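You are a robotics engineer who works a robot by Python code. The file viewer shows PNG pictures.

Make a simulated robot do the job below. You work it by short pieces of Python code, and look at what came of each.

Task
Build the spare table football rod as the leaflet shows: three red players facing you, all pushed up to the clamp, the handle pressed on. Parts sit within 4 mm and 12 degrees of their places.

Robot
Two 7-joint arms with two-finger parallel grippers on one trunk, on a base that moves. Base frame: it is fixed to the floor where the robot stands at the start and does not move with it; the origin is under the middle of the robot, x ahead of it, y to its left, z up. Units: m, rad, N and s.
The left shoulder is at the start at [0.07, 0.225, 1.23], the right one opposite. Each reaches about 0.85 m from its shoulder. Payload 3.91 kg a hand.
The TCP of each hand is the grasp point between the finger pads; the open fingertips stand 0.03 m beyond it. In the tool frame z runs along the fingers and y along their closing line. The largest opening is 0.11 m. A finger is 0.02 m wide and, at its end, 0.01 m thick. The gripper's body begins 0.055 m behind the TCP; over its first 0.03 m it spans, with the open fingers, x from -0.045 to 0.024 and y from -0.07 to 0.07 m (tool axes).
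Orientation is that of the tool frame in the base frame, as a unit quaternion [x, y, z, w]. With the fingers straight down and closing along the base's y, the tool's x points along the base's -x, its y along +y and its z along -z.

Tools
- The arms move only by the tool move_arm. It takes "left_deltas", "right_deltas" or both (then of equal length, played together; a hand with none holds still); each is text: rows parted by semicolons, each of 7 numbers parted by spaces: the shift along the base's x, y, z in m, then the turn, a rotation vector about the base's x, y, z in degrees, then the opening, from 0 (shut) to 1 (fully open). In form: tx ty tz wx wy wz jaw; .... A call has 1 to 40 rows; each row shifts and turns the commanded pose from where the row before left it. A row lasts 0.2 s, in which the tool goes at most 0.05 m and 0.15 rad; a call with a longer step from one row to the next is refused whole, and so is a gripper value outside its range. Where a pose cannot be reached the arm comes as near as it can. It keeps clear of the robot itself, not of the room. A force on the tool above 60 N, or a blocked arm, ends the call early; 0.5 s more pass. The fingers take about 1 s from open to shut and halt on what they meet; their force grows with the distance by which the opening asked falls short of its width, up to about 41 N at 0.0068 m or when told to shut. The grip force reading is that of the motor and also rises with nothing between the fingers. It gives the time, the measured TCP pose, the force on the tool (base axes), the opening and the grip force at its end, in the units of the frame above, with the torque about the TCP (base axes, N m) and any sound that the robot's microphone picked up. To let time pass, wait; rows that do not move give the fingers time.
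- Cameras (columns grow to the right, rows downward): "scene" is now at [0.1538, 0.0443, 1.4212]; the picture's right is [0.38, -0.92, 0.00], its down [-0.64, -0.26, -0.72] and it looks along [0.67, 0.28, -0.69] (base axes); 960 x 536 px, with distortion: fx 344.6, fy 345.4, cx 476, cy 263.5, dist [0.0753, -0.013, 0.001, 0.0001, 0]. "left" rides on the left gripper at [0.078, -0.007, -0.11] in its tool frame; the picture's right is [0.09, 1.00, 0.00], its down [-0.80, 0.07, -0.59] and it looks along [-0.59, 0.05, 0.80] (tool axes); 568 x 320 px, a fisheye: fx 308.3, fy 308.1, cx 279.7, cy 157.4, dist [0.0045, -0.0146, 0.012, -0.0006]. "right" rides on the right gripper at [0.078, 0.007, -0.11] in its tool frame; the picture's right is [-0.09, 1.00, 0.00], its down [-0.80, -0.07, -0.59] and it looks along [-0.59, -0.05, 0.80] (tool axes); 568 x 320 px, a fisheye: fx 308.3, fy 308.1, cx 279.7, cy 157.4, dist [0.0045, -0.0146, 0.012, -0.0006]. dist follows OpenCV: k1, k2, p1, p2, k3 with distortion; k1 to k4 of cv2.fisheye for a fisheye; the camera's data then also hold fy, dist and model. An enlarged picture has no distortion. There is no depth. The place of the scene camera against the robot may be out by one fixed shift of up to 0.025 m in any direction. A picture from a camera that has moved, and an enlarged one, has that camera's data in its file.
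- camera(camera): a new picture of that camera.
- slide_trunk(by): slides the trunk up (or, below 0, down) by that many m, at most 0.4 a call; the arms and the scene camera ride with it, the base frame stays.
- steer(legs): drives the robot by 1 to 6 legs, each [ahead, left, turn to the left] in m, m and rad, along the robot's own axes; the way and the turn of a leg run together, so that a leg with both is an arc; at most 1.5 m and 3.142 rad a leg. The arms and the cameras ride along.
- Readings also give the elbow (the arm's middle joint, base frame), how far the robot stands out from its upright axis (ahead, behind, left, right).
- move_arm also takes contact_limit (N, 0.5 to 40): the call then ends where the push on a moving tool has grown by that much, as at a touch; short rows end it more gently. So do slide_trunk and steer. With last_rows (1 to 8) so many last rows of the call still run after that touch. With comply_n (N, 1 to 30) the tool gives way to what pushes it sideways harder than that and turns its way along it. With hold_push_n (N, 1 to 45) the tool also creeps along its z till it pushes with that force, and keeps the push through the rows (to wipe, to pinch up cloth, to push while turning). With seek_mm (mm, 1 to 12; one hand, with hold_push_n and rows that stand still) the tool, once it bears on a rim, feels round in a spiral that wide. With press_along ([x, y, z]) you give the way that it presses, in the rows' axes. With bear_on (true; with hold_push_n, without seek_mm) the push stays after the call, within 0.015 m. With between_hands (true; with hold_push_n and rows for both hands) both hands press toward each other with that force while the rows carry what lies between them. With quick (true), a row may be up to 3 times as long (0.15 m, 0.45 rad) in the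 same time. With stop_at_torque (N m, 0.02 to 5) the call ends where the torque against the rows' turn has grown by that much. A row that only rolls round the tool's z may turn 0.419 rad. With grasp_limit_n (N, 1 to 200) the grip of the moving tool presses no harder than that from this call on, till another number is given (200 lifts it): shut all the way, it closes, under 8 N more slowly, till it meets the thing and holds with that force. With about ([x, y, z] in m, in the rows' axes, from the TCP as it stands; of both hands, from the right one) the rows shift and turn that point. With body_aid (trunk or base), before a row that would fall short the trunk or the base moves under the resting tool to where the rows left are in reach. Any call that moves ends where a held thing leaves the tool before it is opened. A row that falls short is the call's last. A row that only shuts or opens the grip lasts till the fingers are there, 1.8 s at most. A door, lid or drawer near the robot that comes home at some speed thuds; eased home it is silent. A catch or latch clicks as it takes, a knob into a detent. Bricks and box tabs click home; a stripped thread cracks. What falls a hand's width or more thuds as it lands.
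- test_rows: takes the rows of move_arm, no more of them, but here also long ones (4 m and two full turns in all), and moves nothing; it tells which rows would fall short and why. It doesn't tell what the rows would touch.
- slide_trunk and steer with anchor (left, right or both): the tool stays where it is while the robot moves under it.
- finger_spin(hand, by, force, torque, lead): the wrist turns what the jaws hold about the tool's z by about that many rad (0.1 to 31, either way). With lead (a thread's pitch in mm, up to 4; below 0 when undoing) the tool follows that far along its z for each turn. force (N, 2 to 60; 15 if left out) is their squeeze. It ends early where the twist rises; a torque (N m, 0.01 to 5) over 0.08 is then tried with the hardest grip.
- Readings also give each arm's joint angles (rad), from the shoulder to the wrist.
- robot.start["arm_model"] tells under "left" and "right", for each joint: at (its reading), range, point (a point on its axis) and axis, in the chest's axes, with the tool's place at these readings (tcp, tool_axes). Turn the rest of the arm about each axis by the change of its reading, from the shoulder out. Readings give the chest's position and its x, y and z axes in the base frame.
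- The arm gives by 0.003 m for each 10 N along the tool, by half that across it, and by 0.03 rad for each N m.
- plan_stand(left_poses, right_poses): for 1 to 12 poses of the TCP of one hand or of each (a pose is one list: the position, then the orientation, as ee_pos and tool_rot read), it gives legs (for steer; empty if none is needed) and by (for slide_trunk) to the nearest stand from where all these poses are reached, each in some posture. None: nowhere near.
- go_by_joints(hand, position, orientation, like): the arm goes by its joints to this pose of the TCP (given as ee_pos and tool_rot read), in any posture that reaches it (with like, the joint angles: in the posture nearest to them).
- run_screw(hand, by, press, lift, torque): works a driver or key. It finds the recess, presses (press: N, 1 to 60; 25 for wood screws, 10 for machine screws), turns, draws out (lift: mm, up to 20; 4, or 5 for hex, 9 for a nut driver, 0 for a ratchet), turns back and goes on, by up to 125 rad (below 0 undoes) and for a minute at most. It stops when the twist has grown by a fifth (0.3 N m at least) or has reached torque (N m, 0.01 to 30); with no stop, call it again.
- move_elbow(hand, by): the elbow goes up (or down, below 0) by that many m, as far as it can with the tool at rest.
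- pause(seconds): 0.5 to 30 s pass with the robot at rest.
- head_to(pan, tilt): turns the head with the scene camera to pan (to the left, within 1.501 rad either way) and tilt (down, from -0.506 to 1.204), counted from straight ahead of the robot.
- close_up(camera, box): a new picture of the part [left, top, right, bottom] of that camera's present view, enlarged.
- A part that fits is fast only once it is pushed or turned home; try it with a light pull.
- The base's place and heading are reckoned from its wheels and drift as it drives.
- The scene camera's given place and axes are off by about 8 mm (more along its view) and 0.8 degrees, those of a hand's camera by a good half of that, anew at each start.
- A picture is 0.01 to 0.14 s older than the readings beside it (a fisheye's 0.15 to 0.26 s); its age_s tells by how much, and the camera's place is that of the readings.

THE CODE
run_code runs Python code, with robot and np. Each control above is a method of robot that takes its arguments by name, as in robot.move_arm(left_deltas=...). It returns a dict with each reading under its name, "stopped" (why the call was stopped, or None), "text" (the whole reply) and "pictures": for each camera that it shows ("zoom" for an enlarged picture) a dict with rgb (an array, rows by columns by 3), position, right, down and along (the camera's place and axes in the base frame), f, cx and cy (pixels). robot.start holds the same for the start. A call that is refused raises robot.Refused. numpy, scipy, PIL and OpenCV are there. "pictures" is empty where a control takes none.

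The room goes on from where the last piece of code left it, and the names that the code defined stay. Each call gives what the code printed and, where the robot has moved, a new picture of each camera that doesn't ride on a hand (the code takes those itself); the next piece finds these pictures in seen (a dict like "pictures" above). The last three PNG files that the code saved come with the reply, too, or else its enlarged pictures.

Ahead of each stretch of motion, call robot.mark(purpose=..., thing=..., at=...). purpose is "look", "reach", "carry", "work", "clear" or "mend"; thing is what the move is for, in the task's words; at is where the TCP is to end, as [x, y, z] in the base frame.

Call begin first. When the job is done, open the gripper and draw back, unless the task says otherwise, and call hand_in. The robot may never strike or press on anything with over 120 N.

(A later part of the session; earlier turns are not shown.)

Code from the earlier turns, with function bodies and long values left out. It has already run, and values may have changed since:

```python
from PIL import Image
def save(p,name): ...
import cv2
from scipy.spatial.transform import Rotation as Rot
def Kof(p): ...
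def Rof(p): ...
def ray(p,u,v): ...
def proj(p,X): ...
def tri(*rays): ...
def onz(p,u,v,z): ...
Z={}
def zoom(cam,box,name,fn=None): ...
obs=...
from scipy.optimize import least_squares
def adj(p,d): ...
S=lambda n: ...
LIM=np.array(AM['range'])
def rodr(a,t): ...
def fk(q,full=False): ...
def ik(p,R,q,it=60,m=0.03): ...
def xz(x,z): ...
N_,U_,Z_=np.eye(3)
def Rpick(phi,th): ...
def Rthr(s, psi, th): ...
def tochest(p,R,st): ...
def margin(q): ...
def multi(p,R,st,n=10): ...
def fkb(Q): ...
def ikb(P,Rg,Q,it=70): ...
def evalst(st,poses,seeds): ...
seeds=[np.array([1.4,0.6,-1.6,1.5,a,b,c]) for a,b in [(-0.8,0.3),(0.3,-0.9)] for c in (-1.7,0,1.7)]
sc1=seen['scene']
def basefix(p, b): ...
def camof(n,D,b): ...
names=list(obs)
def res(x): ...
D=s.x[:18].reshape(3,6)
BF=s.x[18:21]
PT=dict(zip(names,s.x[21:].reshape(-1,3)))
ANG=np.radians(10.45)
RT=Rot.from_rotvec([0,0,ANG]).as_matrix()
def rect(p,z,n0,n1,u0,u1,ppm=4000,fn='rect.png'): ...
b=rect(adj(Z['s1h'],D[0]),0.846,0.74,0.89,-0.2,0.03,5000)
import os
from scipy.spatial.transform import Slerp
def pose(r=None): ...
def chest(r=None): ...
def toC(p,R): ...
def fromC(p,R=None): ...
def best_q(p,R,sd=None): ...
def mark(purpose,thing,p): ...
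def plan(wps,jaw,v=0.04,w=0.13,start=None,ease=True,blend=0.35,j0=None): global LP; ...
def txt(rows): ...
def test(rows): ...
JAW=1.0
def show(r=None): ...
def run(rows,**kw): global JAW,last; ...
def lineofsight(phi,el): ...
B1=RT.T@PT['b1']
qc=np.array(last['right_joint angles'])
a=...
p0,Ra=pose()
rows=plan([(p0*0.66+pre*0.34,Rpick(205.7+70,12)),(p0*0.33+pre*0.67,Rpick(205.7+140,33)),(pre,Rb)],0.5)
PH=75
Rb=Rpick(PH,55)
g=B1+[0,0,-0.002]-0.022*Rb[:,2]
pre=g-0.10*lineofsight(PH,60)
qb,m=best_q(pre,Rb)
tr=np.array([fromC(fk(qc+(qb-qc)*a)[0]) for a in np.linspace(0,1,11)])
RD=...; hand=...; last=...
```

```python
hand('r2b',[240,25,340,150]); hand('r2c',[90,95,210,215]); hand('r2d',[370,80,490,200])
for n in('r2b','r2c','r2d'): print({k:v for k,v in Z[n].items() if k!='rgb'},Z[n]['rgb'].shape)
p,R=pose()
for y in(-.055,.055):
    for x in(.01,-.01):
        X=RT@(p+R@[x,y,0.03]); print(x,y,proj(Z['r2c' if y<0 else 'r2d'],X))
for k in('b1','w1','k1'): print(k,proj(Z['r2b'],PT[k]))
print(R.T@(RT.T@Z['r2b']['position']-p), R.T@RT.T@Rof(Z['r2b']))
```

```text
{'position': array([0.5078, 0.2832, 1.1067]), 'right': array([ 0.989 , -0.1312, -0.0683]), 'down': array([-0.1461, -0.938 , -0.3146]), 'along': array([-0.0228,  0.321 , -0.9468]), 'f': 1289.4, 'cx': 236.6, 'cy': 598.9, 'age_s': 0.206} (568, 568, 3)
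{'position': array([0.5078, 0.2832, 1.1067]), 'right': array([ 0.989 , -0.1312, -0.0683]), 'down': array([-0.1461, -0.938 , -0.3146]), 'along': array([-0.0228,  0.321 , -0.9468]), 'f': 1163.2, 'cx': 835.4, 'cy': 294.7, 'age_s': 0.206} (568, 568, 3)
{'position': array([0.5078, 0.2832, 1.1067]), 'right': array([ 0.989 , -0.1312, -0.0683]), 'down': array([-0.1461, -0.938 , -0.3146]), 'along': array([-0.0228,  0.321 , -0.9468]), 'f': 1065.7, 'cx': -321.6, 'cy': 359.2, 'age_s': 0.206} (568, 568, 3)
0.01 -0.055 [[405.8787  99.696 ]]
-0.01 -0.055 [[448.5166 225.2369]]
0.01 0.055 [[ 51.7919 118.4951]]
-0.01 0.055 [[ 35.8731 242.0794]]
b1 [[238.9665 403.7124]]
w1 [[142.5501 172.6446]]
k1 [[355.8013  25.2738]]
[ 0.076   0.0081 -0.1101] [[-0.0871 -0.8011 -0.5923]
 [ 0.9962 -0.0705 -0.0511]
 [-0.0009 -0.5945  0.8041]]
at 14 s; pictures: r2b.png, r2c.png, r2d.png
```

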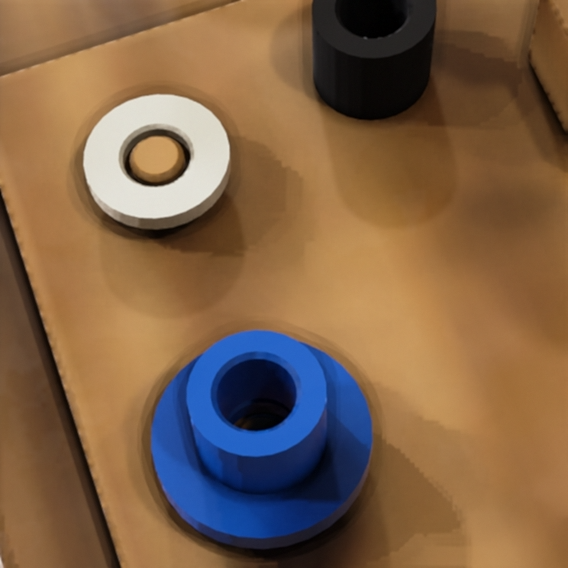

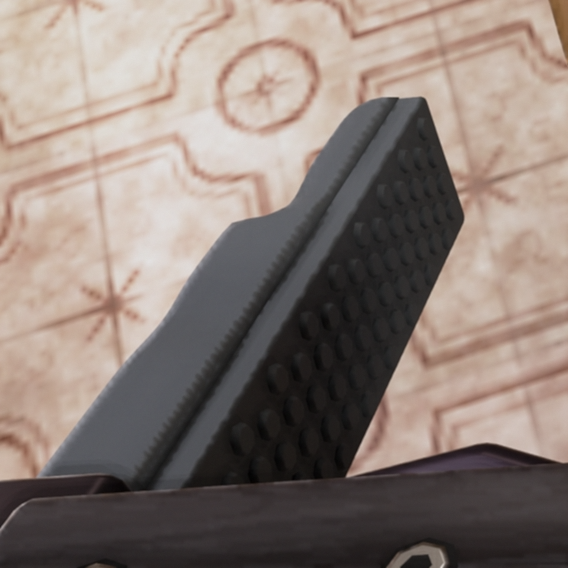

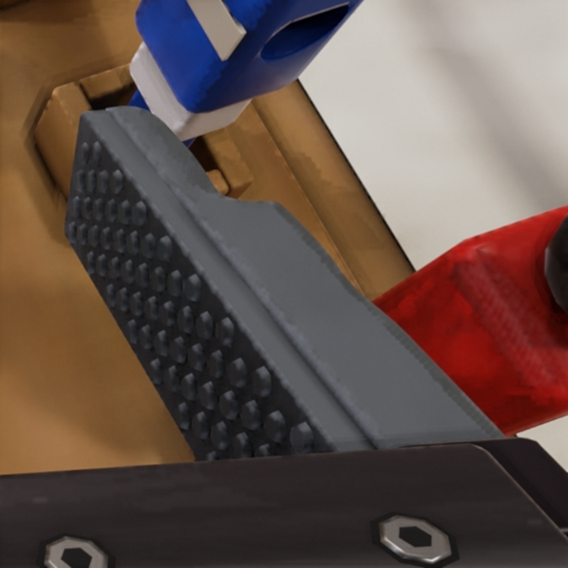

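```python
from scipy.ndimage import map_coordinates, gaussian_filter
from PIL import ImageDraw
MT=np.array([0.078,0.007,-0.11])
RM=np.array([[-0.0871,-0.8011,-0.5923],[0.9962,-0.0705,-0.0511],[-0.0009,-0.5945,0.8041]]); RM=Rot.from_matrix(RM).as_matrix()
def toolof(p):
    R=Rot.from_matrix(Rof(p)@RM.T).as_matrix(); return np.array(p['position'])-R@MT,R
for n,r in(('r0',robot.start),('r2',last)):
    t,R=toolof(Z[n]); Rr=Rot.from_quat(r['right_tool_rot']).as_matrix(); c,A=chest(r); tf,Rf=fk(np.array(r['right_joint angles']))
    print(n,'read-cam',R.T@(r['right_ee_pos']-t)*1e3,Rot.from_matrix(R.T@Rr).as_rotvec()*1e3,'fk-cam',R.T@(c+A@tf-t)*1e3,Rot.from_matrix(R.T@A@Rf).as_rotvec()*1e3)
for k,v in {'w1':[('r2b',157,157)],'b1':[('r2b',257,390)],'k1':[('r2a',335,176)],'corner':[('r2a',184,204)]}.items(): obs[k]+=v
FING=[('r2c',[.01,-.055,.03],425,97),('r2c',[-.01,-.055,.03],465,220),('r2d',[.01,.055,.03],80,112),('r2d',[-.01,.055,.03],65,234)]
def BA():
    global D,BF,PT,names
    names=list(obs); X0=np.array([PT[k] if k in PT else tri(*[ray(camof(n,D,BF),u,v) for n,u,v in obs[k]])[0] for k in names])
    used={n for k in names for n,_,_ in obs[k]}|{f[0] for f in FING}
    def res(x):
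        D=x[:18].reshape(3,6); b=x[18:21]; X=x[21:].reshape(-1,3); r=[]; C={n:camof(n,D,b) for n in used}
        for k,P in zip(names,X):
            for n,u,v in obs[k]: r+=list((proj(C[n],P)[0]-[u,v])/(1.5 if n[0]=='s' else 1.5 if n[1]=='0' else 2.0))
        for n,t,u,v in FING:
            o,R=toolof(Z[n]); r+=list((proj(C[n],o+R@np.array(t))[0]-[u,v])/4)
        r+=list(D[0,:3]/0.015)+list(D[0,3:]/0.01)+list(D[1:,:3].ravel()/0.003)+list(D[1:,3:].ravel()/0.005)+list(b/[.006,.006,.01])
        return np.array(r)
    s=least_squares(res,np.r_[D.ravel(),BF,X0.ravel()],loss='soft_l1',x_scale=0.001)
    D=s.x[:18].reshape(3,6); BF=s.x[18:21]; PT=dict(zip(names,s.x[21:].reshape(-1,3))); print(D,BF,np.abs(s.fun).max(),s.fun.std(),s.fun[-29:-21]*4)
BA()
for k in names: print(k,RT.T@PT[k])
def C(n): return camof(n,D,BF)
def circ(c,a,r,t):
    a=np.array(a,float);a/=np.linalg.norm(a); e1=np.cross(a,[1,0,0] if abs(a[0])<0.9 else [0,1,0]);e1/=np.linalg.norm(e1);e2=np.cross(a,e1)
    return np.array(c)+r*(np.outer(np.cos(t),e1)+np.outer(np.sin(t),e2))
TT=np.linspace(0,2*np.pi,73)
def over(n,curves,fn,pts=None,sc=2,gain=1.0):
    p=C(n); im=Image.fromarray((255*(p['rgb']/255.)**(1/gain)).astype(np.uint8)); im=im.resize((im.width*sc,im.height*sc),Image.BICUBIC); d=ImageDraw.Draw(im)
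    for X in curves:
        uv=(proj(p,np.array(X)@RT.T)+0.5)*sc; d.line([tuple(a) for a in uv],fill=(0,255,0),width=1)
    for a in (pts if pts is not None else []):
        a=(np.array(a)+0.5)*sc; d.ellipse([a[0]-1,a[1]-1,a[0]+1,a[1]+1],fill=(255,0,255))
    im.save(fn)
T=lambda k:RT.T@PT[k]
def bush(c,a): a=np.array(a); return [circ(c,a,.013,TT),circ(c,a,.0075,TT),circ(c-.018*a,a,.013,TT),circ(c-.018*a,a,.022,TT),circ(c-.024*a,a,.022,TT)]
over('r2b',bush(T('b1'),Z_)+[circ(T('w1'),Z_,.016,TT),circ(T('w1')-.004*Z_,Z_,.016,TT),circ(T('k1')-.02*Z_,Z_,.0135,TT)],'o.png')
```

```text
r0 read-cam [ 0.7291  0.607  -0.7378] [-0.262  -0.6788  0.5217] fk-cam [ 2.4263 -1.8169 -1.5132] [-4.1067 -2.9644  1.4102]
r2 read-cam [ 1.9929 -1.1055  0.1475] [ 0.0004 -0.0186  0.0035] fk-cam [ 1.4509 -2.394  -2.5003] [ 1.1362  3.9862 -1.463 ]
[[-0.0113  0.0142 -0.0055  0.0085 -0.0069  0.0079]
 [-0.0019  0.0021  0.003   0.0001 -0.0004  0.0013]
 [ 0.0008  0.0006  0.0018 -0.0014  0.0045 -0.0004]] [0.0033 0.0077 0.0082] 2.2017960183606724 0.5293249621112255 [-0.1634 -3.0162  1.8118  1.447   0.251  -0.9282 -2.8062  2.7851]
w1 [0.5726 0.3711 0.8642]
w2 [0.5732 0.1536 0.8644]
b1 [0.5732 0.2986 0.8843]
k1 [0.6283 0.3843 0.8729]
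b2 [0.5728 0.0091 0.8875]
k2 [0.6239 0.096  0.8732]
peg [0.5732 0.2264 0.8641]
corner [0.5379 0.4151 0.852 ]
head1 [0.6795 0.3562 0.9645]
headB [0.6789 0.2805 0.9654]
hhole [ 0.5733 -0.0625  0.8691]
boltA [0.8148 0.4809 1.0012]
boltB [0.8148 0.4445 1.0015]
boltC [0.778  0.51   0.8524]
boltD [0.8518 0.4399 0.8538]
rod0 [0.8163 0.4269 0.9777]
sheetFR [ 0.7395 -0.2002  0.846 ]
boardFR [ 0.536  -0.1862  0.8558]
peg2 [0.5733 0.0813 0.8658]
head2 [0.678  0.2054 0.9649]
head3 [0.6783 0.1299 0.9665]
sheetBR [ 0.8997 -0.1998  0.8465]
sheetBL [0.9001 0.4246 0.844 ]
sheetFL [0.7402 0.425  0.8415]
rodE [ 0.8151 -0.1523  0.9809]
tAl [0.6895 0.0219 0.8722]
tAr [ 0.689  -0.1367  0.8744]
tBl [0.6323 0.0216 0.8727]
tBr [ 0.6309 -0.1364  0.8757]
at 14 s; pictures: o.png
```

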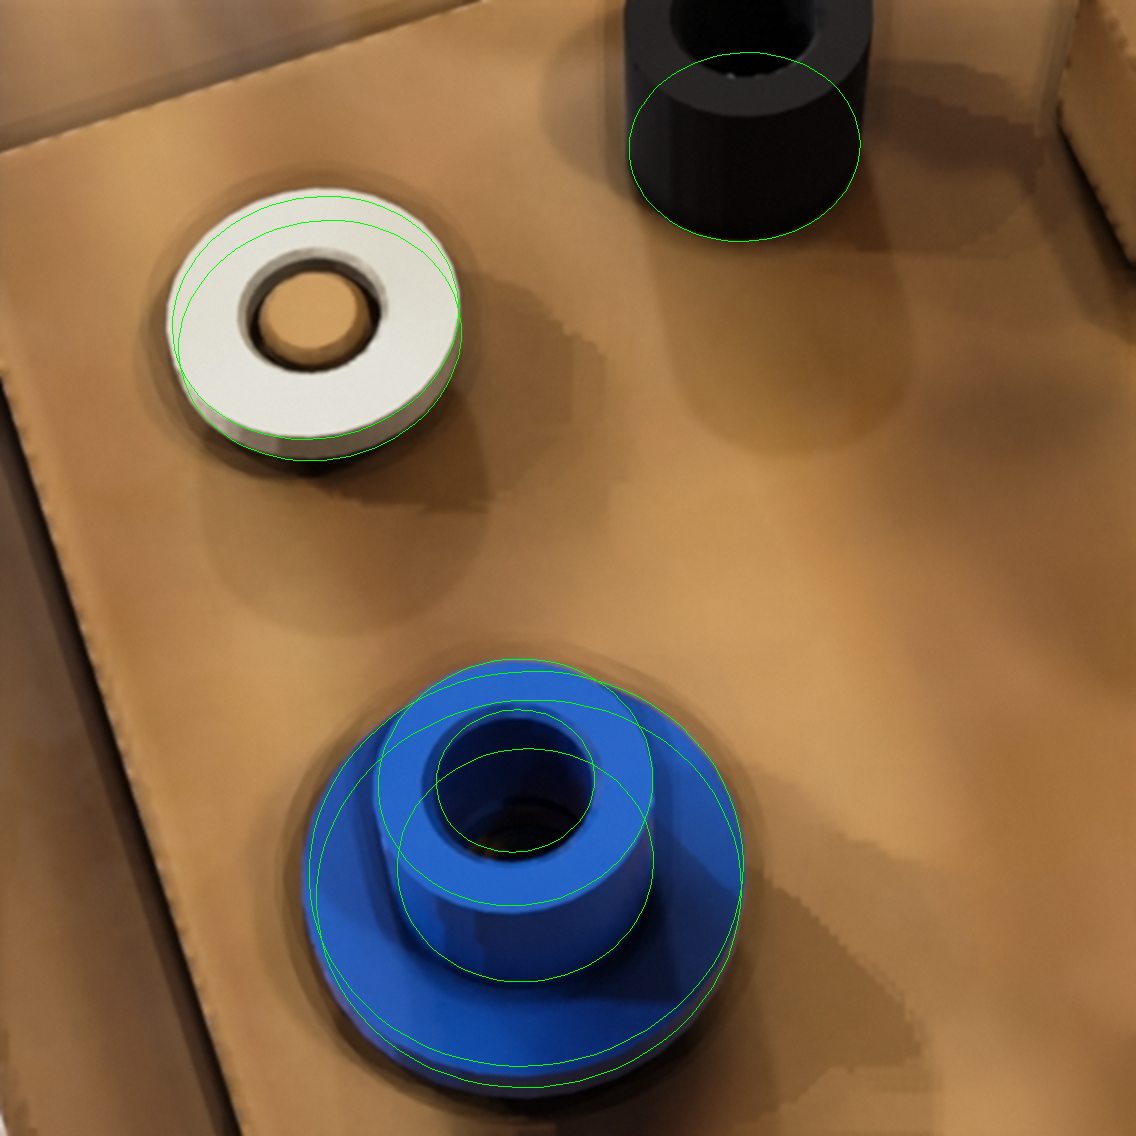

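```python
def pose(r=None):
    p=robot.camera(camera='right')['pictures']['right'] if r is None else None
    if r is not None: return RT.T@np.array(r['right_ee_pos']), RT.T@Rot.from_quat(r['right_tool_rot']).as_matrix()
    t,R=toolof(p); return RT.T@t,RT.T@R
LOG=[]
def show(r=None):
    r=r or last; p,R=pose(); pr,Rr=pose(r); LOG.append((p,R,pr,Rr,r['right_joint angles'],r['right_wrist_force']))
    print('t',r['clock'],'stop',r['stopped'],'| p',p,'rd',np.round((pr-p)*1e3,1),'F',np.round(RT.T@np.array(r['right_wrist_force']),1),'T',np.round(RT.T@np.array(r['right_torque']),2),'gap',r['right_finger_gap'],'grip',r['right_grip_force'],'\n   q',r['right_joint angles'],{k:v for k,v in r.items() if 'sound' in k or 'heard' in k})
def err(p,R):
    a,b=pose(); print('   miss mm',np.round((a-p)*1e3,2),'deg',np.round(np.degrees(Rot.from_matrix(b@R.T).as_rotvec()),2))
g=T('b1')+[0,0,-0.002]-0.022*Rb[:,2]; pre=g-0.03*lineofsight(PH,65)
rows=plan([(pre,Rb)],0.42,v=0.02); r=test(rows)
mark('reach','first blue bushing',g); run(rows); err(pre,Rb)
hand('r3a',[220,40,350,190]); over('r3a',bush(T('b1'),Z_),'o.png'); hand('r3')
```

```text
5 rows: every row is in reach
t 15.0 stop None | p [0.5634 0.2711 0.9226] rd [0.1 1.4 1.4] F [ 0.4 -1.2 -0.4] T [-0.04  0.06  0.05] gap 0.046 grip 0.0 
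   q [0.414, 1.077, -1.559, 1.972, 0.253, -0.192, -2.421] {}
   miss mm [-1.84  2.2   0.58] deg [-0.08  0.03  0.1 ]
at 15 s; pictures: scene, r3a.png, o.png, r3.png
```

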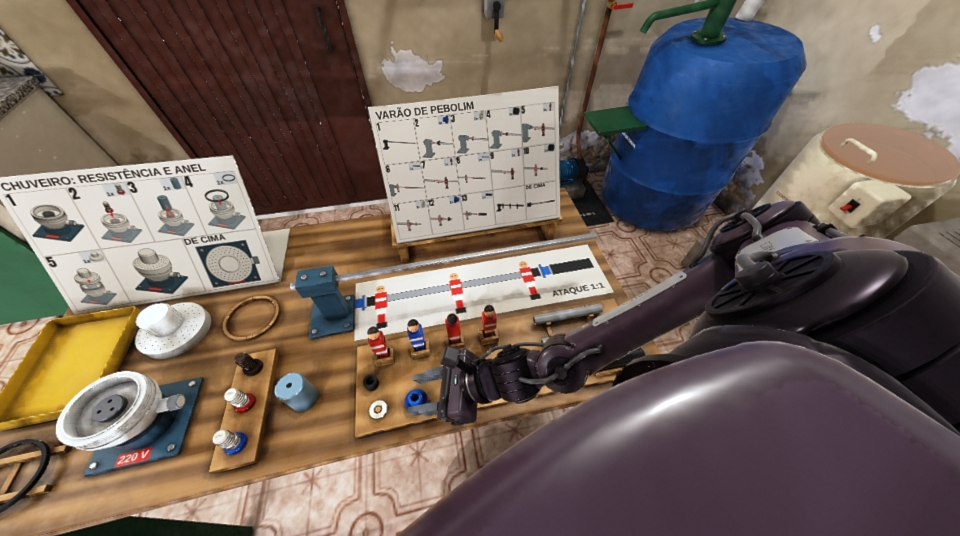

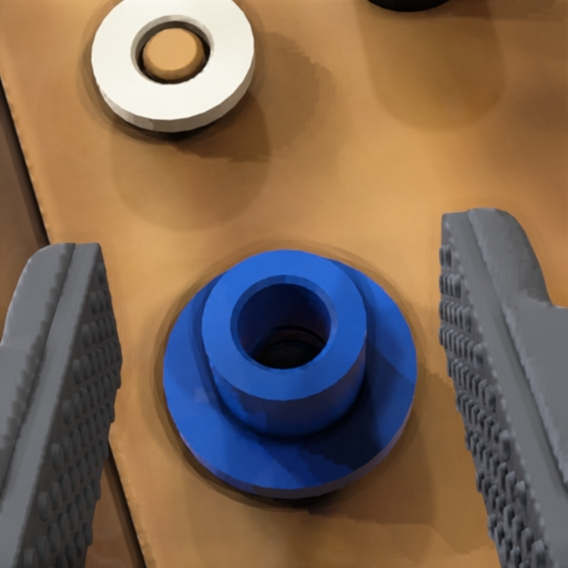

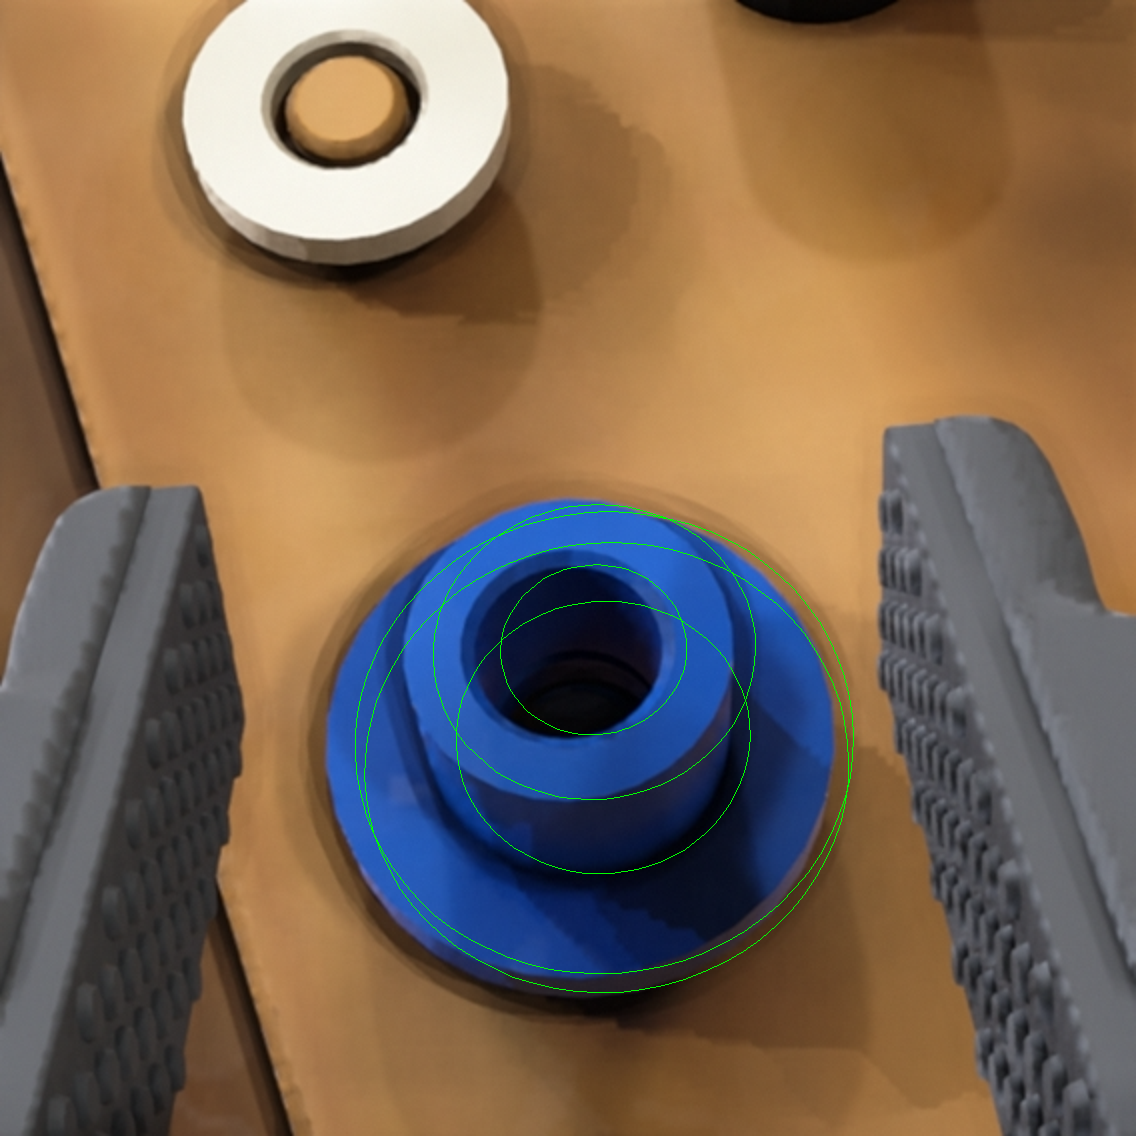

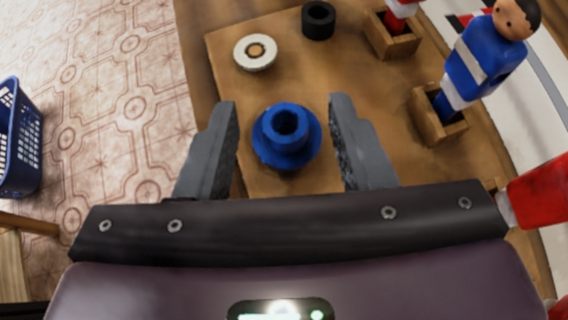

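```python
def edgefit(n,model,x0,free=None,wins=(16,8,4,3),sig=1.0,prior=None,gain=1.0,verbose=True,minmag=1.5):
    """model(x)-> list of polylines (bench frame); moves x till they lie on picture edges"""
    p=C(n); im=gaussian_filter(255*(p['rgb']/255.)**(1/gain),(sig,sig,0)); x=np.array(x0,float); free=np.arange(len(x)) if free is None else np.array(free)
    H,W=im.shape[:2]
    def P(x): return [proj(p,np.array(X)@RT.T) for X in model(x)]
    for w in wins:
        L=P(x); uv=np.vstack(L); tg=np.vstack([np.gradient(a,axis=0) for a in L]); nr=np.c_[tg[:,1],-tg[:,0]]; nr/=np.linalg.norm(nr,axis=1)[:,None]+1e-12
        s=np.arange(-w,w+.01,.25); S_=uv[:,None]+s[None,:,None]*nr[:,None]
        pr=np.stack([map_coordinates(im[...,c],[S_[...,1],S_[...,0]],order=1,mode='nearest') for c in range(3)],-1)
        gm=np.linalg.norm(pr[:,4:]-pr[:,:-4],axis=2); ss=s[2:-2]; gw=gm*np.exp(-0.5*(ss/w)**2); i=gw.argmax(1); mag=gm[np.arange(len(i)),i]
        ok=(mag>minmag)&(i>0)&(i<len(ss)-1)&(uv[:,0]>3)&(uv[:,0]<W-4)&(uv[:,1]>3)&(uv[:,1]<H-4); E=uv+ss[i][:,None]*nr
        def f(y):
            z=x.copy(); z[free]=y; r=((np.vstack(P(z))-E)*nr).sum(1)[ok]
            return np.r_[r,(z-np.array(x0))/prior] if prior is not None else r
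        o=least_squares(f,x[free],loss='cauchy',f_scale=max(0.7,w/6),x_scale=0.001); x[free]=o.x
    if verbose: print(n,'fit',x,'n',ok.sum(),'/',len(ok),'med',np.round(np.median(np.abs(o.fun)),2))
    return x,E[ok]
def campos(n): return RT.T@C(n)['position']
def arc(c,a,r,cam,a0,a1,k=30):
    """arc of a circle; angle 0 = the side nearest the camera"""
    a=np.array(a,float);a/=np.linalg.norm(a); e1=cam-c; e1=e1-a*(e1@a); e1/=np.linalg.norm(e1); e2=np.cross(a,e1); t=np.radians(np.linspace(a0,a1,k))
    return np.array(c)+r*(np.outer(np.cos(t),e1)+np.outer(np.sin(t),e2))
def bushm(n):
    cam=campos(n)
    return lambda x:[arc(x[:3],Z_,x[3],cam,-50,50),arc(x[:3],Z_,x[3],cam,150,210),arc(x[:3],Z_,x[4],cam,0,360,60),
       arc(x[:3]-x[6]*Z_,Z_,x[5],cam,80,135),arc(x[:3]-x[6]*Z_,Z_,x[5],cam,-135,-80),arc(x[:3]-x[6]*Z_,Z_,x[5],cam,-50,50),arc(x[:3]-x[7]*Z_,Z_,x[5],cam,-60,60)]
for n,o in(('r2b',[0,0,0]),('r3a',[-.002,0,0])):
    x,E=edgefit(n,bushm(n),np.r_[T('b1')+o,.0132,.0087,.0224,.018,.024],free=[0,1,3,4,5,6,7],wins=(6,4,3)); print(x[3:]*1e3); over(n,bushm(n)(x),'o%s.png'%n,E)
xb=x
lc=robot.camera(camera='left')['pictures']['left']; print(lc['position'],last['left_ee_pos'],seen['scene']['position'],sc1['position'],last['chest position'])
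```

```text
r2b fit [0.5728 0.2983 0.8843 0.0133 0.0086 0.0225 0.0184 0.0245] n 232 / 240 med 0.22
[13.3053  8.6032 22.4777 18.4258 24.5015]
r3a fit [0.5712 0.2995 0.8843 0.0133 0.0087 0.0225 0.0183 0.0245] n 229 / 240 med 0.21
[13.3051  8.6748 22.4842 18.322  24.4601]
[0.0991 0.6988 1.4852] [0.157, 0.7487, 1.3771] [0.3021 0.2673 1.5658] [0.3013 0.2696 1.5664] [0.1637, 0.2394, 1.3891]
at 15 s; pictures: or2b.png, or3a.png
```

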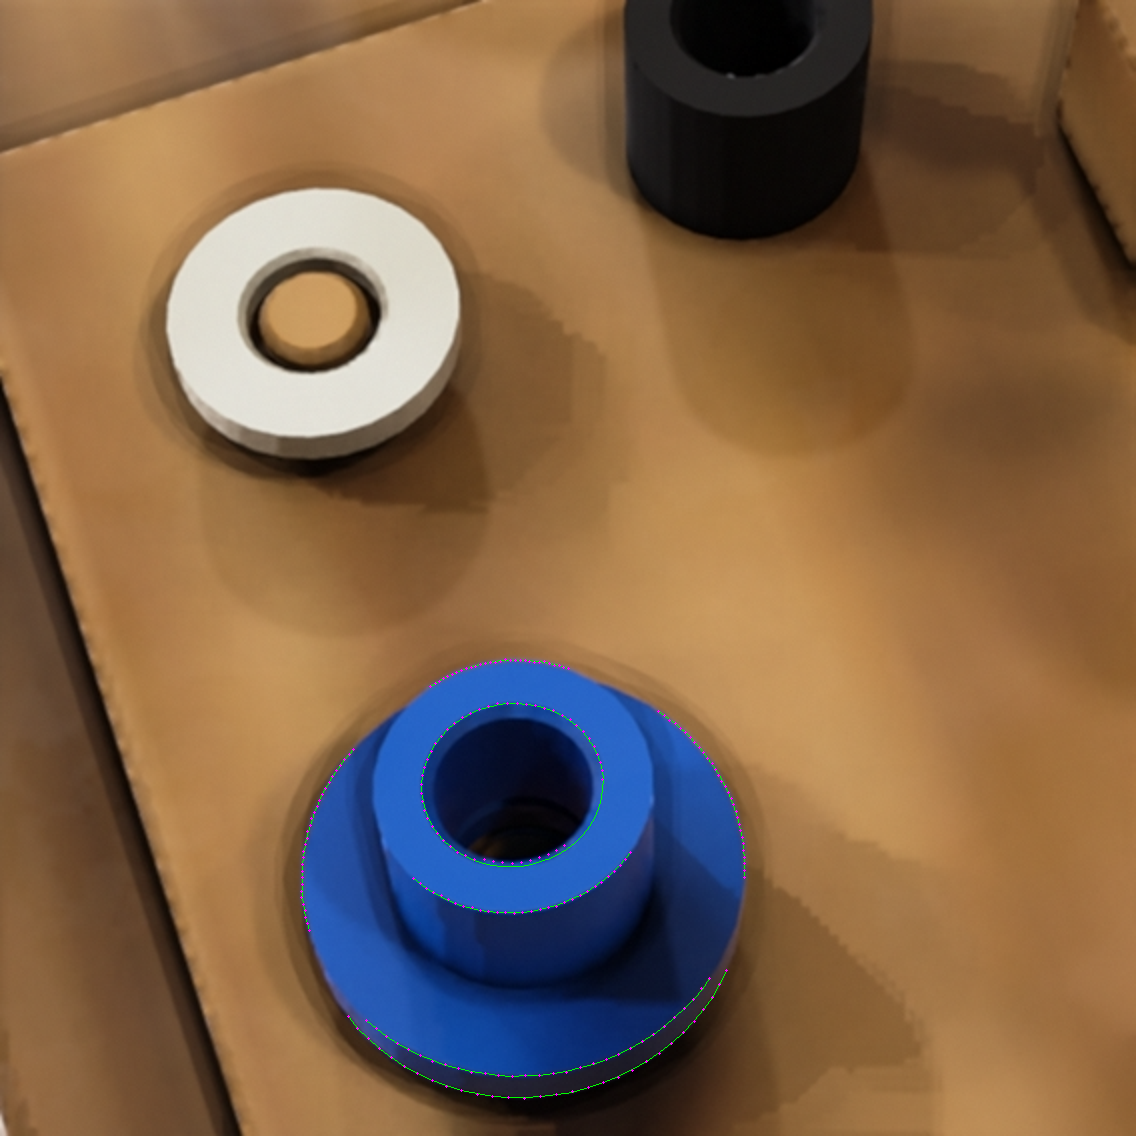

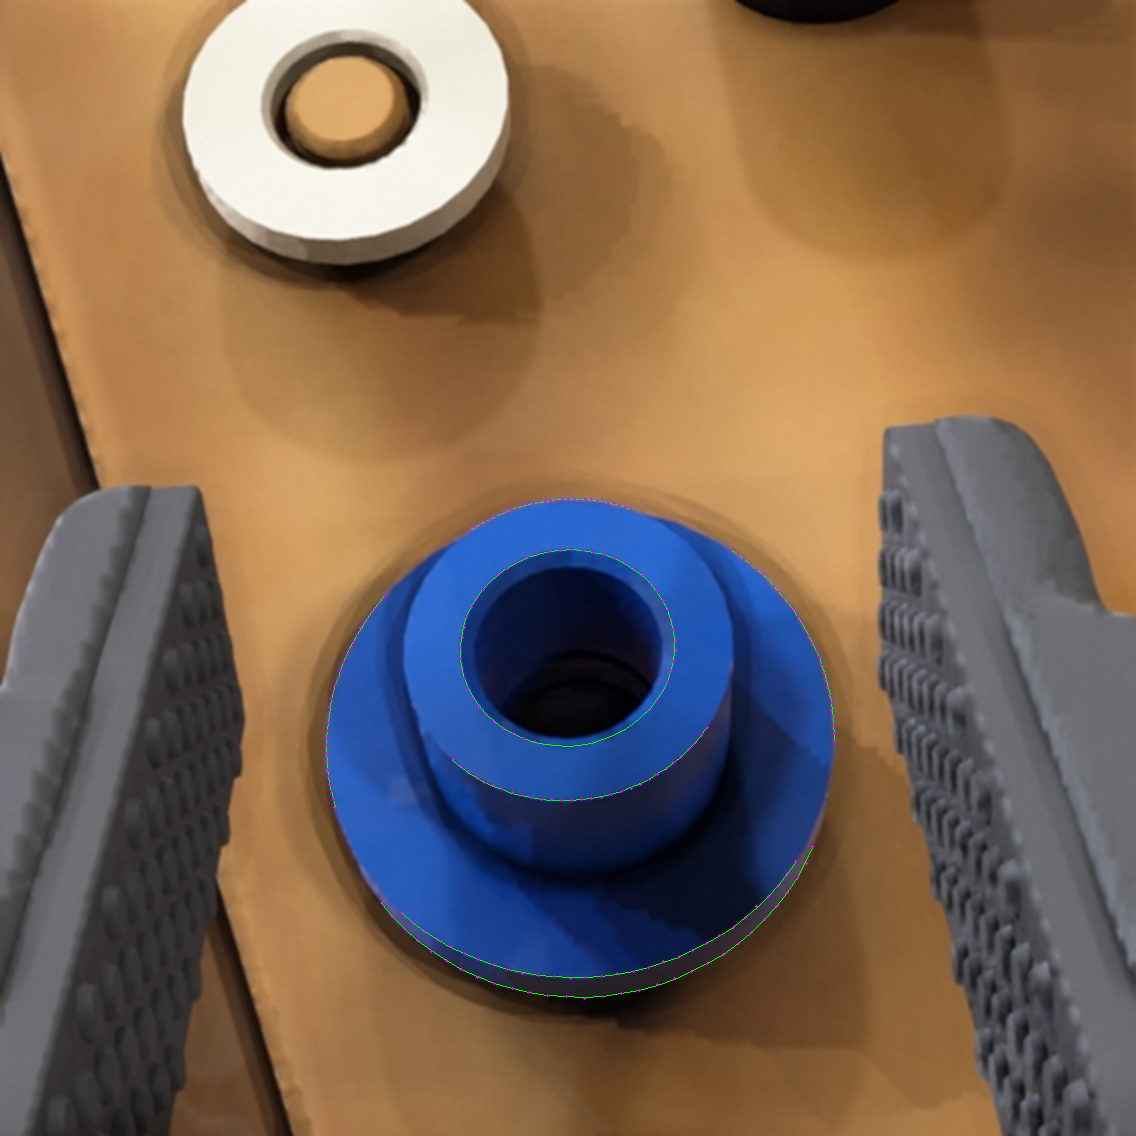

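```python
hand('r3b',[195,85,265,155]); hand('r3c',[300,80,370,150])
for n in('r3b','r3c'):
    im=Z[n]['rgb']; Image.fromarray((255*(im/255.)**0.7).astype(np.uint8)).save(n+'.png')
```

```text
at 15 s; pictures: r3b.png, r3c.png
```

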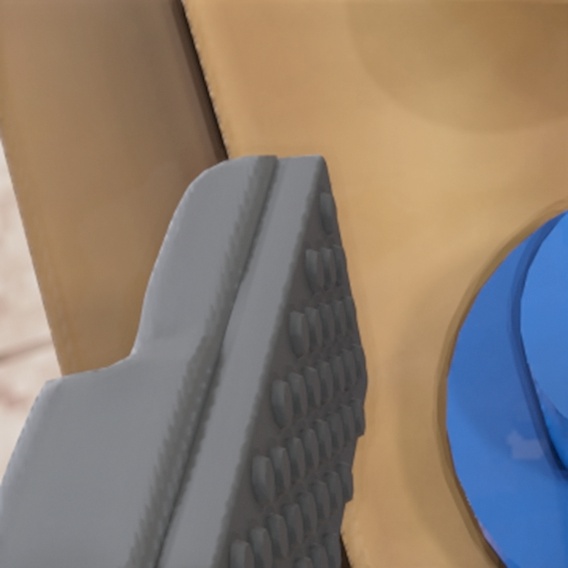

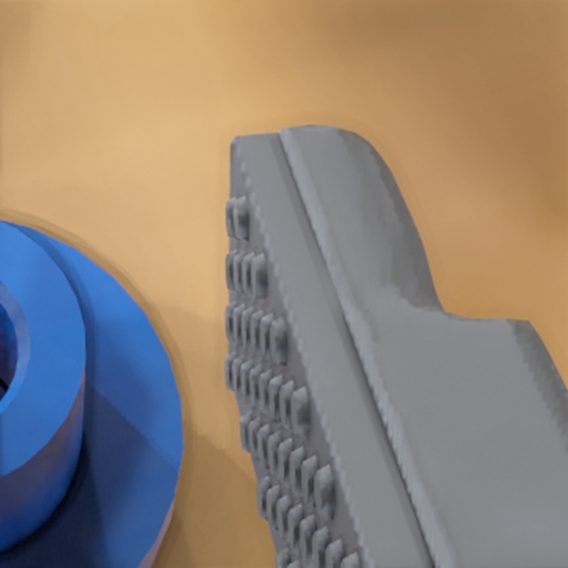

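```python
FG=[('r2c',.01,-.05495,425,97,1),('r2d',.01,.05495,80,112,1),('r3b',.01,-.023,324,157,1.5),('r3c',.01,.023,233,137,1.5),('r2c',-.01,-.05495,465,220,3),('r2d',-.01,.05495,65,234,3)]
def f(x):
    r=[]
    for n,a,y,u,v,sg in FG:
        o,R=toolof(Z[n]); r+=list((proj(adj(Z[n],x[:6]),o+R@[a,y+np.sign(y)*x[6],0.03])[0]-[u,v])/sg)
    return np.r_[r,x[:3]/.005,x[3:6]/.005]
o=least_squares(f,np.zeros(7),x_scale=.001); print(o.x,o.fun)
D[1]=o.x[:6]
def bushm(n,ax=None):
    cam=campos(n)
    def m(x):
        a=Z_ if ax is None else ax
        if len(x)>3: a=Rot.from_rotvec(x[3:6]).apply(a)
        c=x[:3]
        return [arc(c,a,.013,cam,-50,50),arc(c,a,.013,cam,150,210),arc(c,a,.0085,cam,40,320,60),
         arc(c-.018*a,a,.022,cam,80,135),arc(c-.018*a,a,.022,cam,-135,-80),arc(c-.018*a,a,.022,cam,-50,50),arc(c-.024*a,a,.022,cam,-60,60)]
    return m
for n in('r2b','r3a'):
    x,E=edgefit(n,bushm(n),xb[:3]+[0,-.001,.002],wins=(20,10,6,4,3)); over(n,bushm(n)(x),'o.png',E)
xb=x
x,E=edgefit(n,bushm(n),np.r_[xb,0,0,0],free=[0,1,2,3,4],wins=(4,3))
p,R=pose(); print('in tool',R.T@(xb-p))
```

```text
[-0.0024  0.0022  0.0007 -0.0005  0.0014  0.0041  0.0009] [ 0.4365  0.1763  0.5548  0.2246 -0.5596 -0.7634 -0.2298  0.0778  0.6645  0.8743 -0.7137  0.6498 -0.4803  0.4381  0.1424 -0.0988  0.2822  0.8261]
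r2b fit [0.5722 0.2949 0.8909] n 231 / 240 med 0.25
r3a fit [0.5707 0.297  0.8899] n 239 / 240 med 0.24
r3a fit [0.5707 0.297  0.8899 0.0017 0.0023 0.    ] n 239 / 240 med 0.18
in tool [-0.0113  0.0004  0.0408]
at 15 s; pictures: o.png
```

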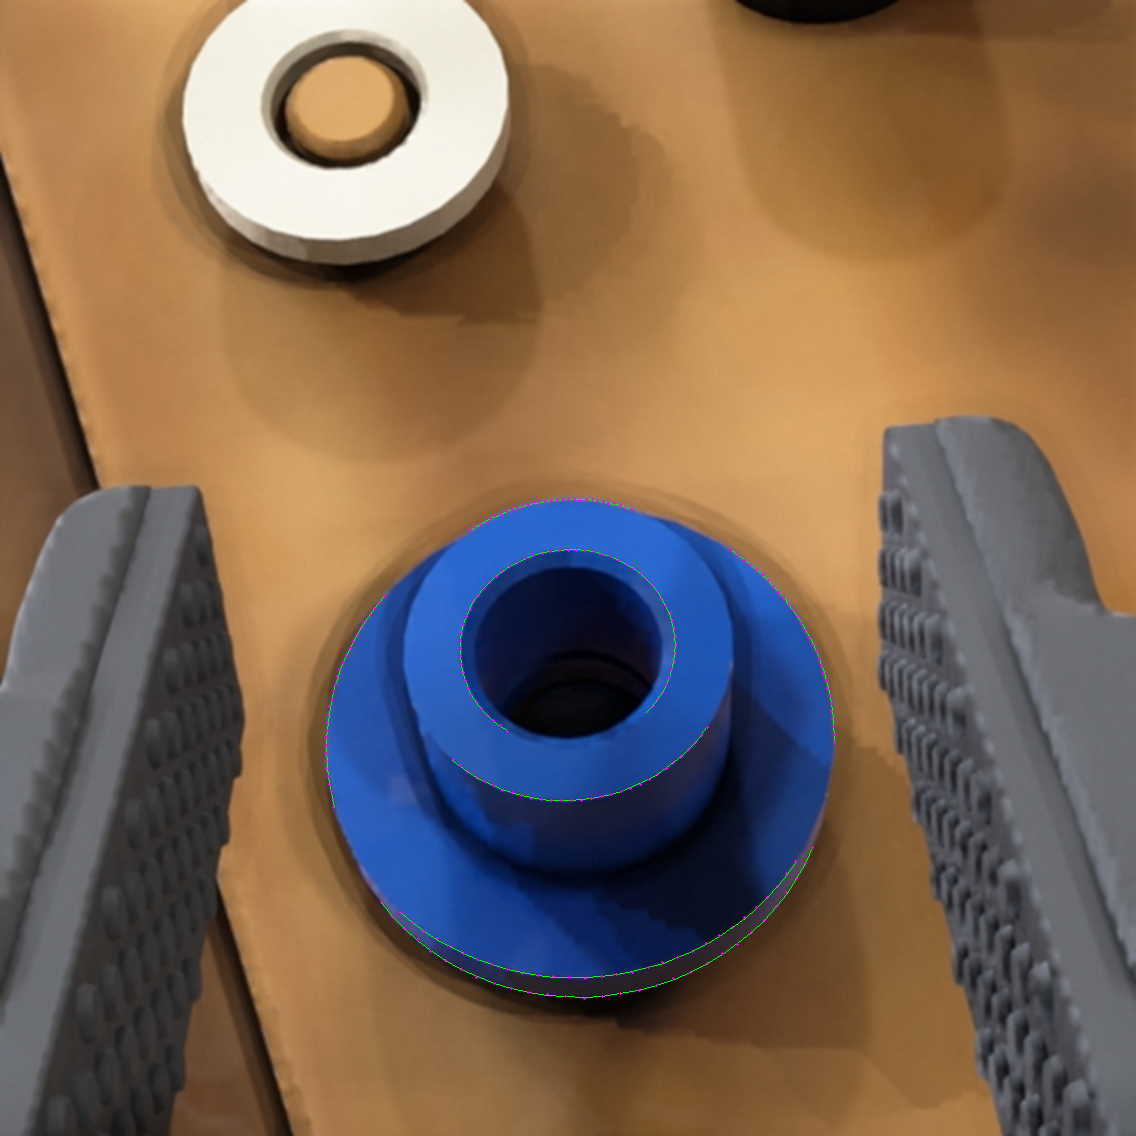

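```python
g=xb+[0,0,-0.0025]-0.022*Rb[:,2]
rows=plan([(g,Rb)],0.42,v=0.01)
mark('reach','first blue bushing',g); run(rows,contact_limit=8); err(g,Rb)
hand('r4a',[220,40,350,190]); x,E=edgefit('r4a',bushm('r4a'),xb,wins=(20,10,6,4,3)); p,R=pose(); inh=R.T@(x-p); print('in tool',inh)
if last['stopped'] is None and abs(inh[1])<0.002 and np.linalg.norm(inh-R.T@(xb-g))<0.003:
    run(np.array([[0,0,0,0,0,0,0.]]),grasp_limit_n=30); print(last['text'])
    hand('r4b',[220,40,350,190]); x,E=edgefit('r4b',bushm('r4b'),np.r_[x,0,0,0],free=[0,1,2,3,4],wins=(20,10,6,4,3)); p,R=pose(); print('in tool',R.T@(x[:3]-p)); over('r4b',bushm('r4b')(x),'o.png',E)
```

```text
t 16.4 stop None | p [0.5667 0.2782 0.8987] rd [0.6 0.2 1.8] F [-0.4  0.1 -0.5] T [0.03 0.03 0.  ] gap 0.046 grip 0.0 
   q [0.403, 1.011, -1.56, 1.881, 0.262, -0.168, -2.423] {}
   miss mm [ 0.61 -1.33 -1.36] deg [-0.16  0.1  -0.02]
r4a fit [0.5719 0.2968 0.8878] n 237 / 240 med 0.24
in tool [0.0023 0.0002 0.022 ]
t 18.5 stop None | p [0.5655 0.2777 0.8995] rd [1.6 0.7 0.7] F [ 0.3 -0.7  0.6] T [ 0.03  0.02 -0.02] gap 0.0253 grip 24.3 
   q [0.403, 1.011, -1.559, 1.878, 0.262, -0.161, -2.421] {}
clock: 18.5
left_ee_pos: [0.1569, 0.7487, 1.3771]
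left_tool_rot: [-0.311, 0.95, -0.002, -0.001]
left_wrist_force: [-0.2, -0.1, -0.5]
left_mean force: [-0.01, 0.05, -0.06]
left_torque: [-0.02, -0.02, 0.01]
left_finger_gap: 0.1098
left_grip_force: 0.1
left_joint angles: [0.396, 2.487, -0.105, 2.068, -1.464, 0.927, 1.878]
left_elbow: [-0.0805, 0.5655, 1.616]
right_ee_pos: [0.5072, 0.3766, 0.9002]
right_tool_rot: [0.652, 0.602, 0.338, -0.314]
right_wrist_force: [0.4, -0.6, 0.6]
right_mean force: [-0.02, 0.14, 0.05]
right_torque: [0.03, 0.03, -0.02]
right_finger_gap: 0.0253
right_grip_force: 24.3
right_joint angles: [0.403, 1.011, -1.559, 1.878, 0.262, -0.161, -2.421]
right_elbow: [0.5527, -0.0589, 1.2273]
right joints allow a turn about the tool's z of: [6.283, -0.698]
trunk travel left (down, up): [-0.885, 0.055]
robot x, y, heading: [0.1633, 0.2369, 0.631]
stands out: [0.397, 0.265, 0.486, 0.536]
chest position: [0.1635, 0.2394, 1.3891]
chest axes: [[0.8077, 0.5897, -0.002], [-0.5897, 0.8077, -0.0005], [0.0014, 0.0016, 1.0]]
head pan, tilt: [-0.648, 0.901]
r4b fit [0.5703 0.2958 0.8912 0.0077 0.0305 0.    ] n 218 / 240 med 0.41
in tool [ 0.004  -0.0001  0.0201]
at 19 s; pictures: scene, r4a.png, r4b.png, o.png
```

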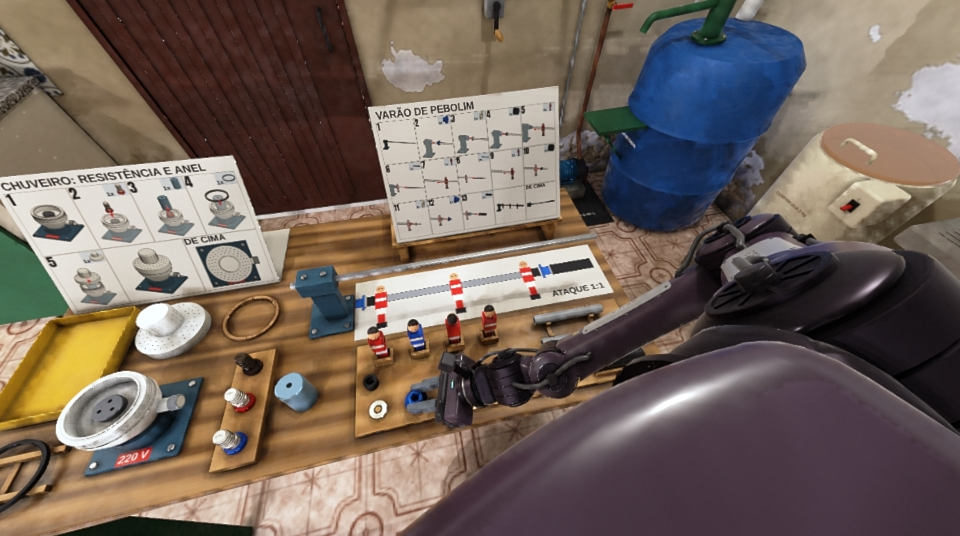

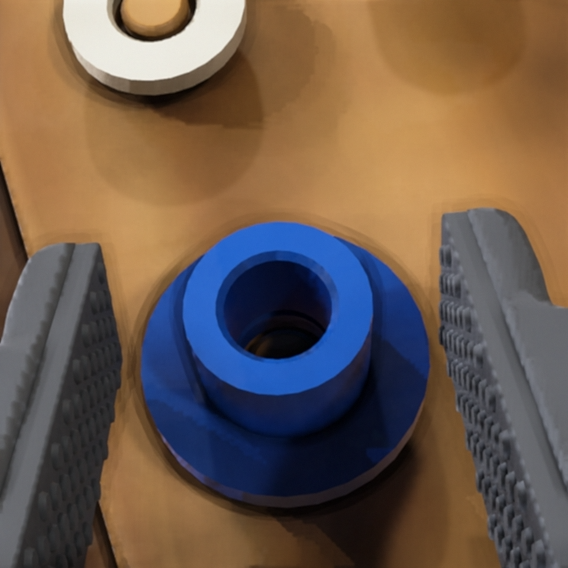

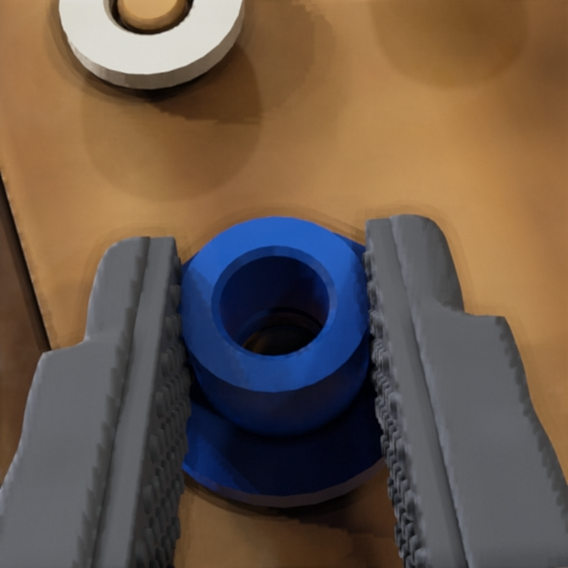

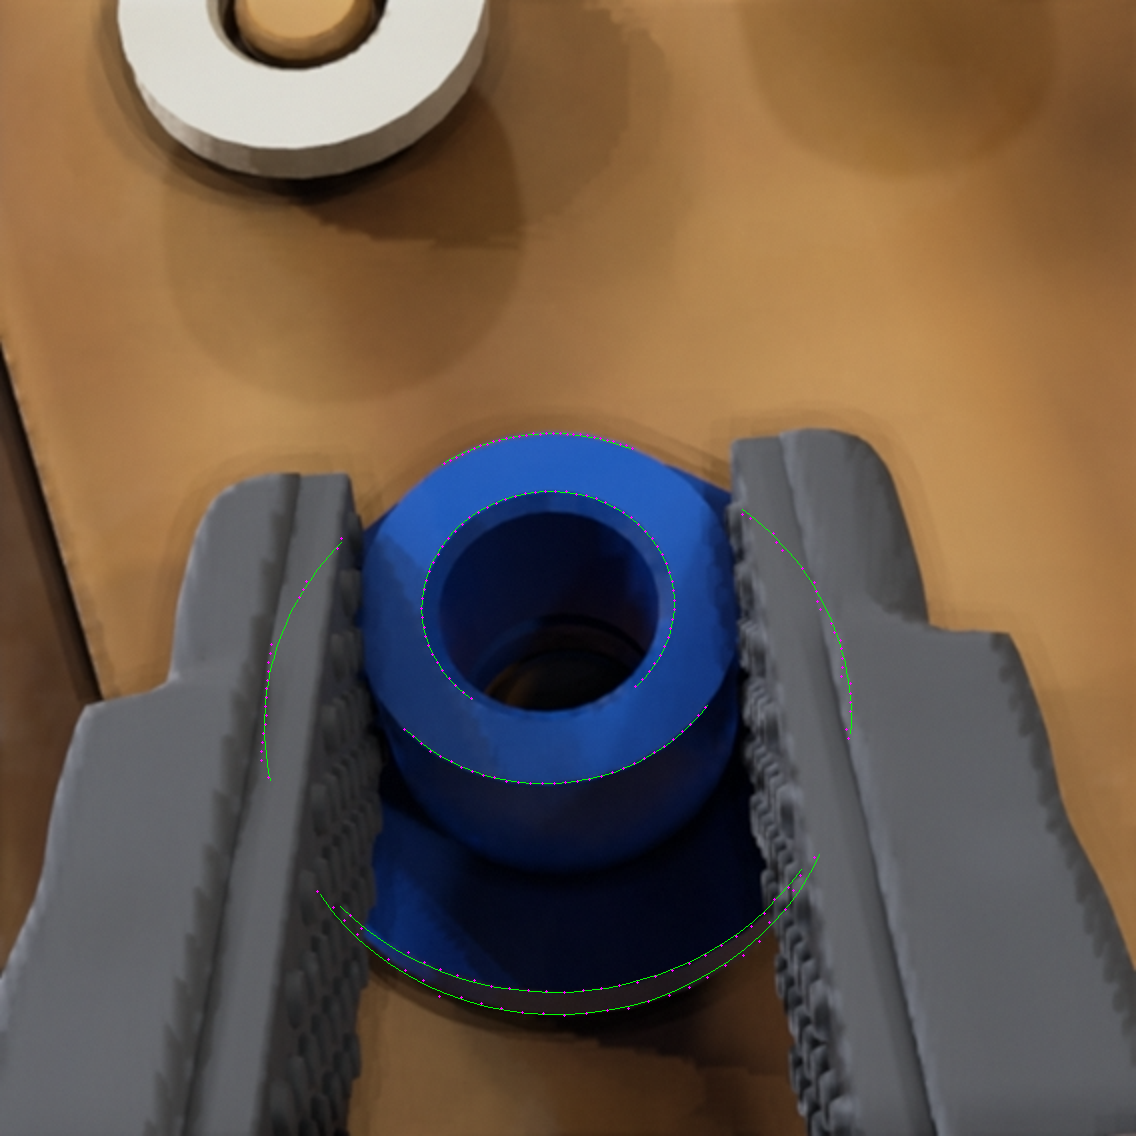

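```python
def pose(r=None):
    r=r or last; q=Rot.from_quat(r['right_tool_rot']).as_matrix(); return RT.T@np.array(r['right_ee_pos']),RT.T@q
def hand(name,box=None,keep=True):
    r=robot.camera(camera='right') if box is None else robot.close_up(camera='right',box=box)
    p=dict(r['pictures']['right' if box is None else 'zoom']); t,R=toolof(p); p['raw']=p['position']; p['position']=np.array(last['right_ee_pos'])+R@MT
    Z[name]=p; RD[name]=last
    if keep: save(p,name+'.png')
    return p
def tp(n):
    t,R=toolof(Z[n]); return RT.T@t,RT.T@R
def show(r=None):
    r=r or last; p,R=pose(r); F=r.get('right_mean force',r['right_wrist_force'])
    print('t',r['clock'],'stop',r['stopped'],'| p',p,'F',np.round(RT.T@np.array(F),1),'T',np.round(RT.T@np.array(r['right_torque']),2),'gap',r['right_finger_gap'],'grip',r['right_grip_force'],'\n   q',r['right_joint angles'],[l for l in r['text'].split('\n') if any(w in l for w in('sound','heard','click','thud','microphone','short'))])
hand('r4c',[220,40,350,190],False)
def bushg(n,ax):
    cam=campos(n)
    def m(x):
        a=Rot.from_rotvec(x[3:6]).apply(ax); c=x[:3]
        return [arc(c,a,.013,cam,-55,55),arc(c,a,.013,cam,130,230),arc(c,a,.0085,cam,40,320,60),arc(c-.018*a,a,.022,cam,-35,35),arc(c-.024*a,a,.022,cam,-35,35),arc(c-.018*a,a,.013,cam,-40,40)]
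    return m
p,R=tp('r4c')
x,E=edgefit('r4c',bushg('r4c',Z_),np.r_[p+R@inh,0,0,0],free=[0,1,2,3,4],wins=(10,6,4,3,3),gain=1.6,minmag=1); over('r4c',bushg('r4c',Z_)(x),'o.png',E,gain=1.6)
HC=R.T@(x[:3]-p); HA=R.T@Rot.from_rotvec(x[3:6]).apply(Z_); print(HC,HA,np.degrees(np.arctan2(HA[0],-HA[2])))
# rod tip estimate, lifted as the bushing was
ROD=np.array([0.814,-0.153,0.985])
def hold_pose(c,s,psi,HC,HA):
    """tool pose that puts the held part's point HC at c, its axis HA along s*u"""
    th=np.degrees(np.arctan2(np.hypot(HA[0],HA[1]),-HA[2])); R=Rthr(s,psi,th); a=R@HA; v=np.cross(a,s*UD); R=Rot.from_rotvec(v).as_matrix()@R
    return np.array(c)-R@HC,R
UD=U_.copy()
pt,Rt=hold_pose(ROD-0.03*U_,1,50,HC,HA); print(pt,best_q(pt,Rt))
p,R=pose(); Rm=Slerp([0,1],Rot.from_matrix([R,Rt]))
wps=[(p+[0,0,0.035],R),(np.array([0.585,0.19,1.03]),Rm(0.08).as_matrix()),(np.array([0.68,-0.1,1.06]),Rm(0.65).as_matrix()),(pt+[-0.02,-0.03,0.015],Rt),(pt,Rt)]
rows=plan(wps,0.0,v=0.04); test(rows); print(np.degrees(Rot.from_matrix(Rt@R.T).magnitude()))
```

```text
r4c fit [0.5718 0.2965 0.8919 0.0022 0.0037 0.    ] n 208 / 210 med 0.24
[ 0.004  -0.0001  0.0202] [ 0.8189 -0.0006 -0.5739] 54.974629215478316
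[ 0.7997 -0.1747  0.9971] (array([-0.4632,  0.6291,  0.116 ,  1.7644,  0.7449, -0.972 ,  1.8755]), np.float64(0.6887624191559825))
19 rows: every row is in reach
95.23110586514356
at 19 s; pictures: scene, o.png
```

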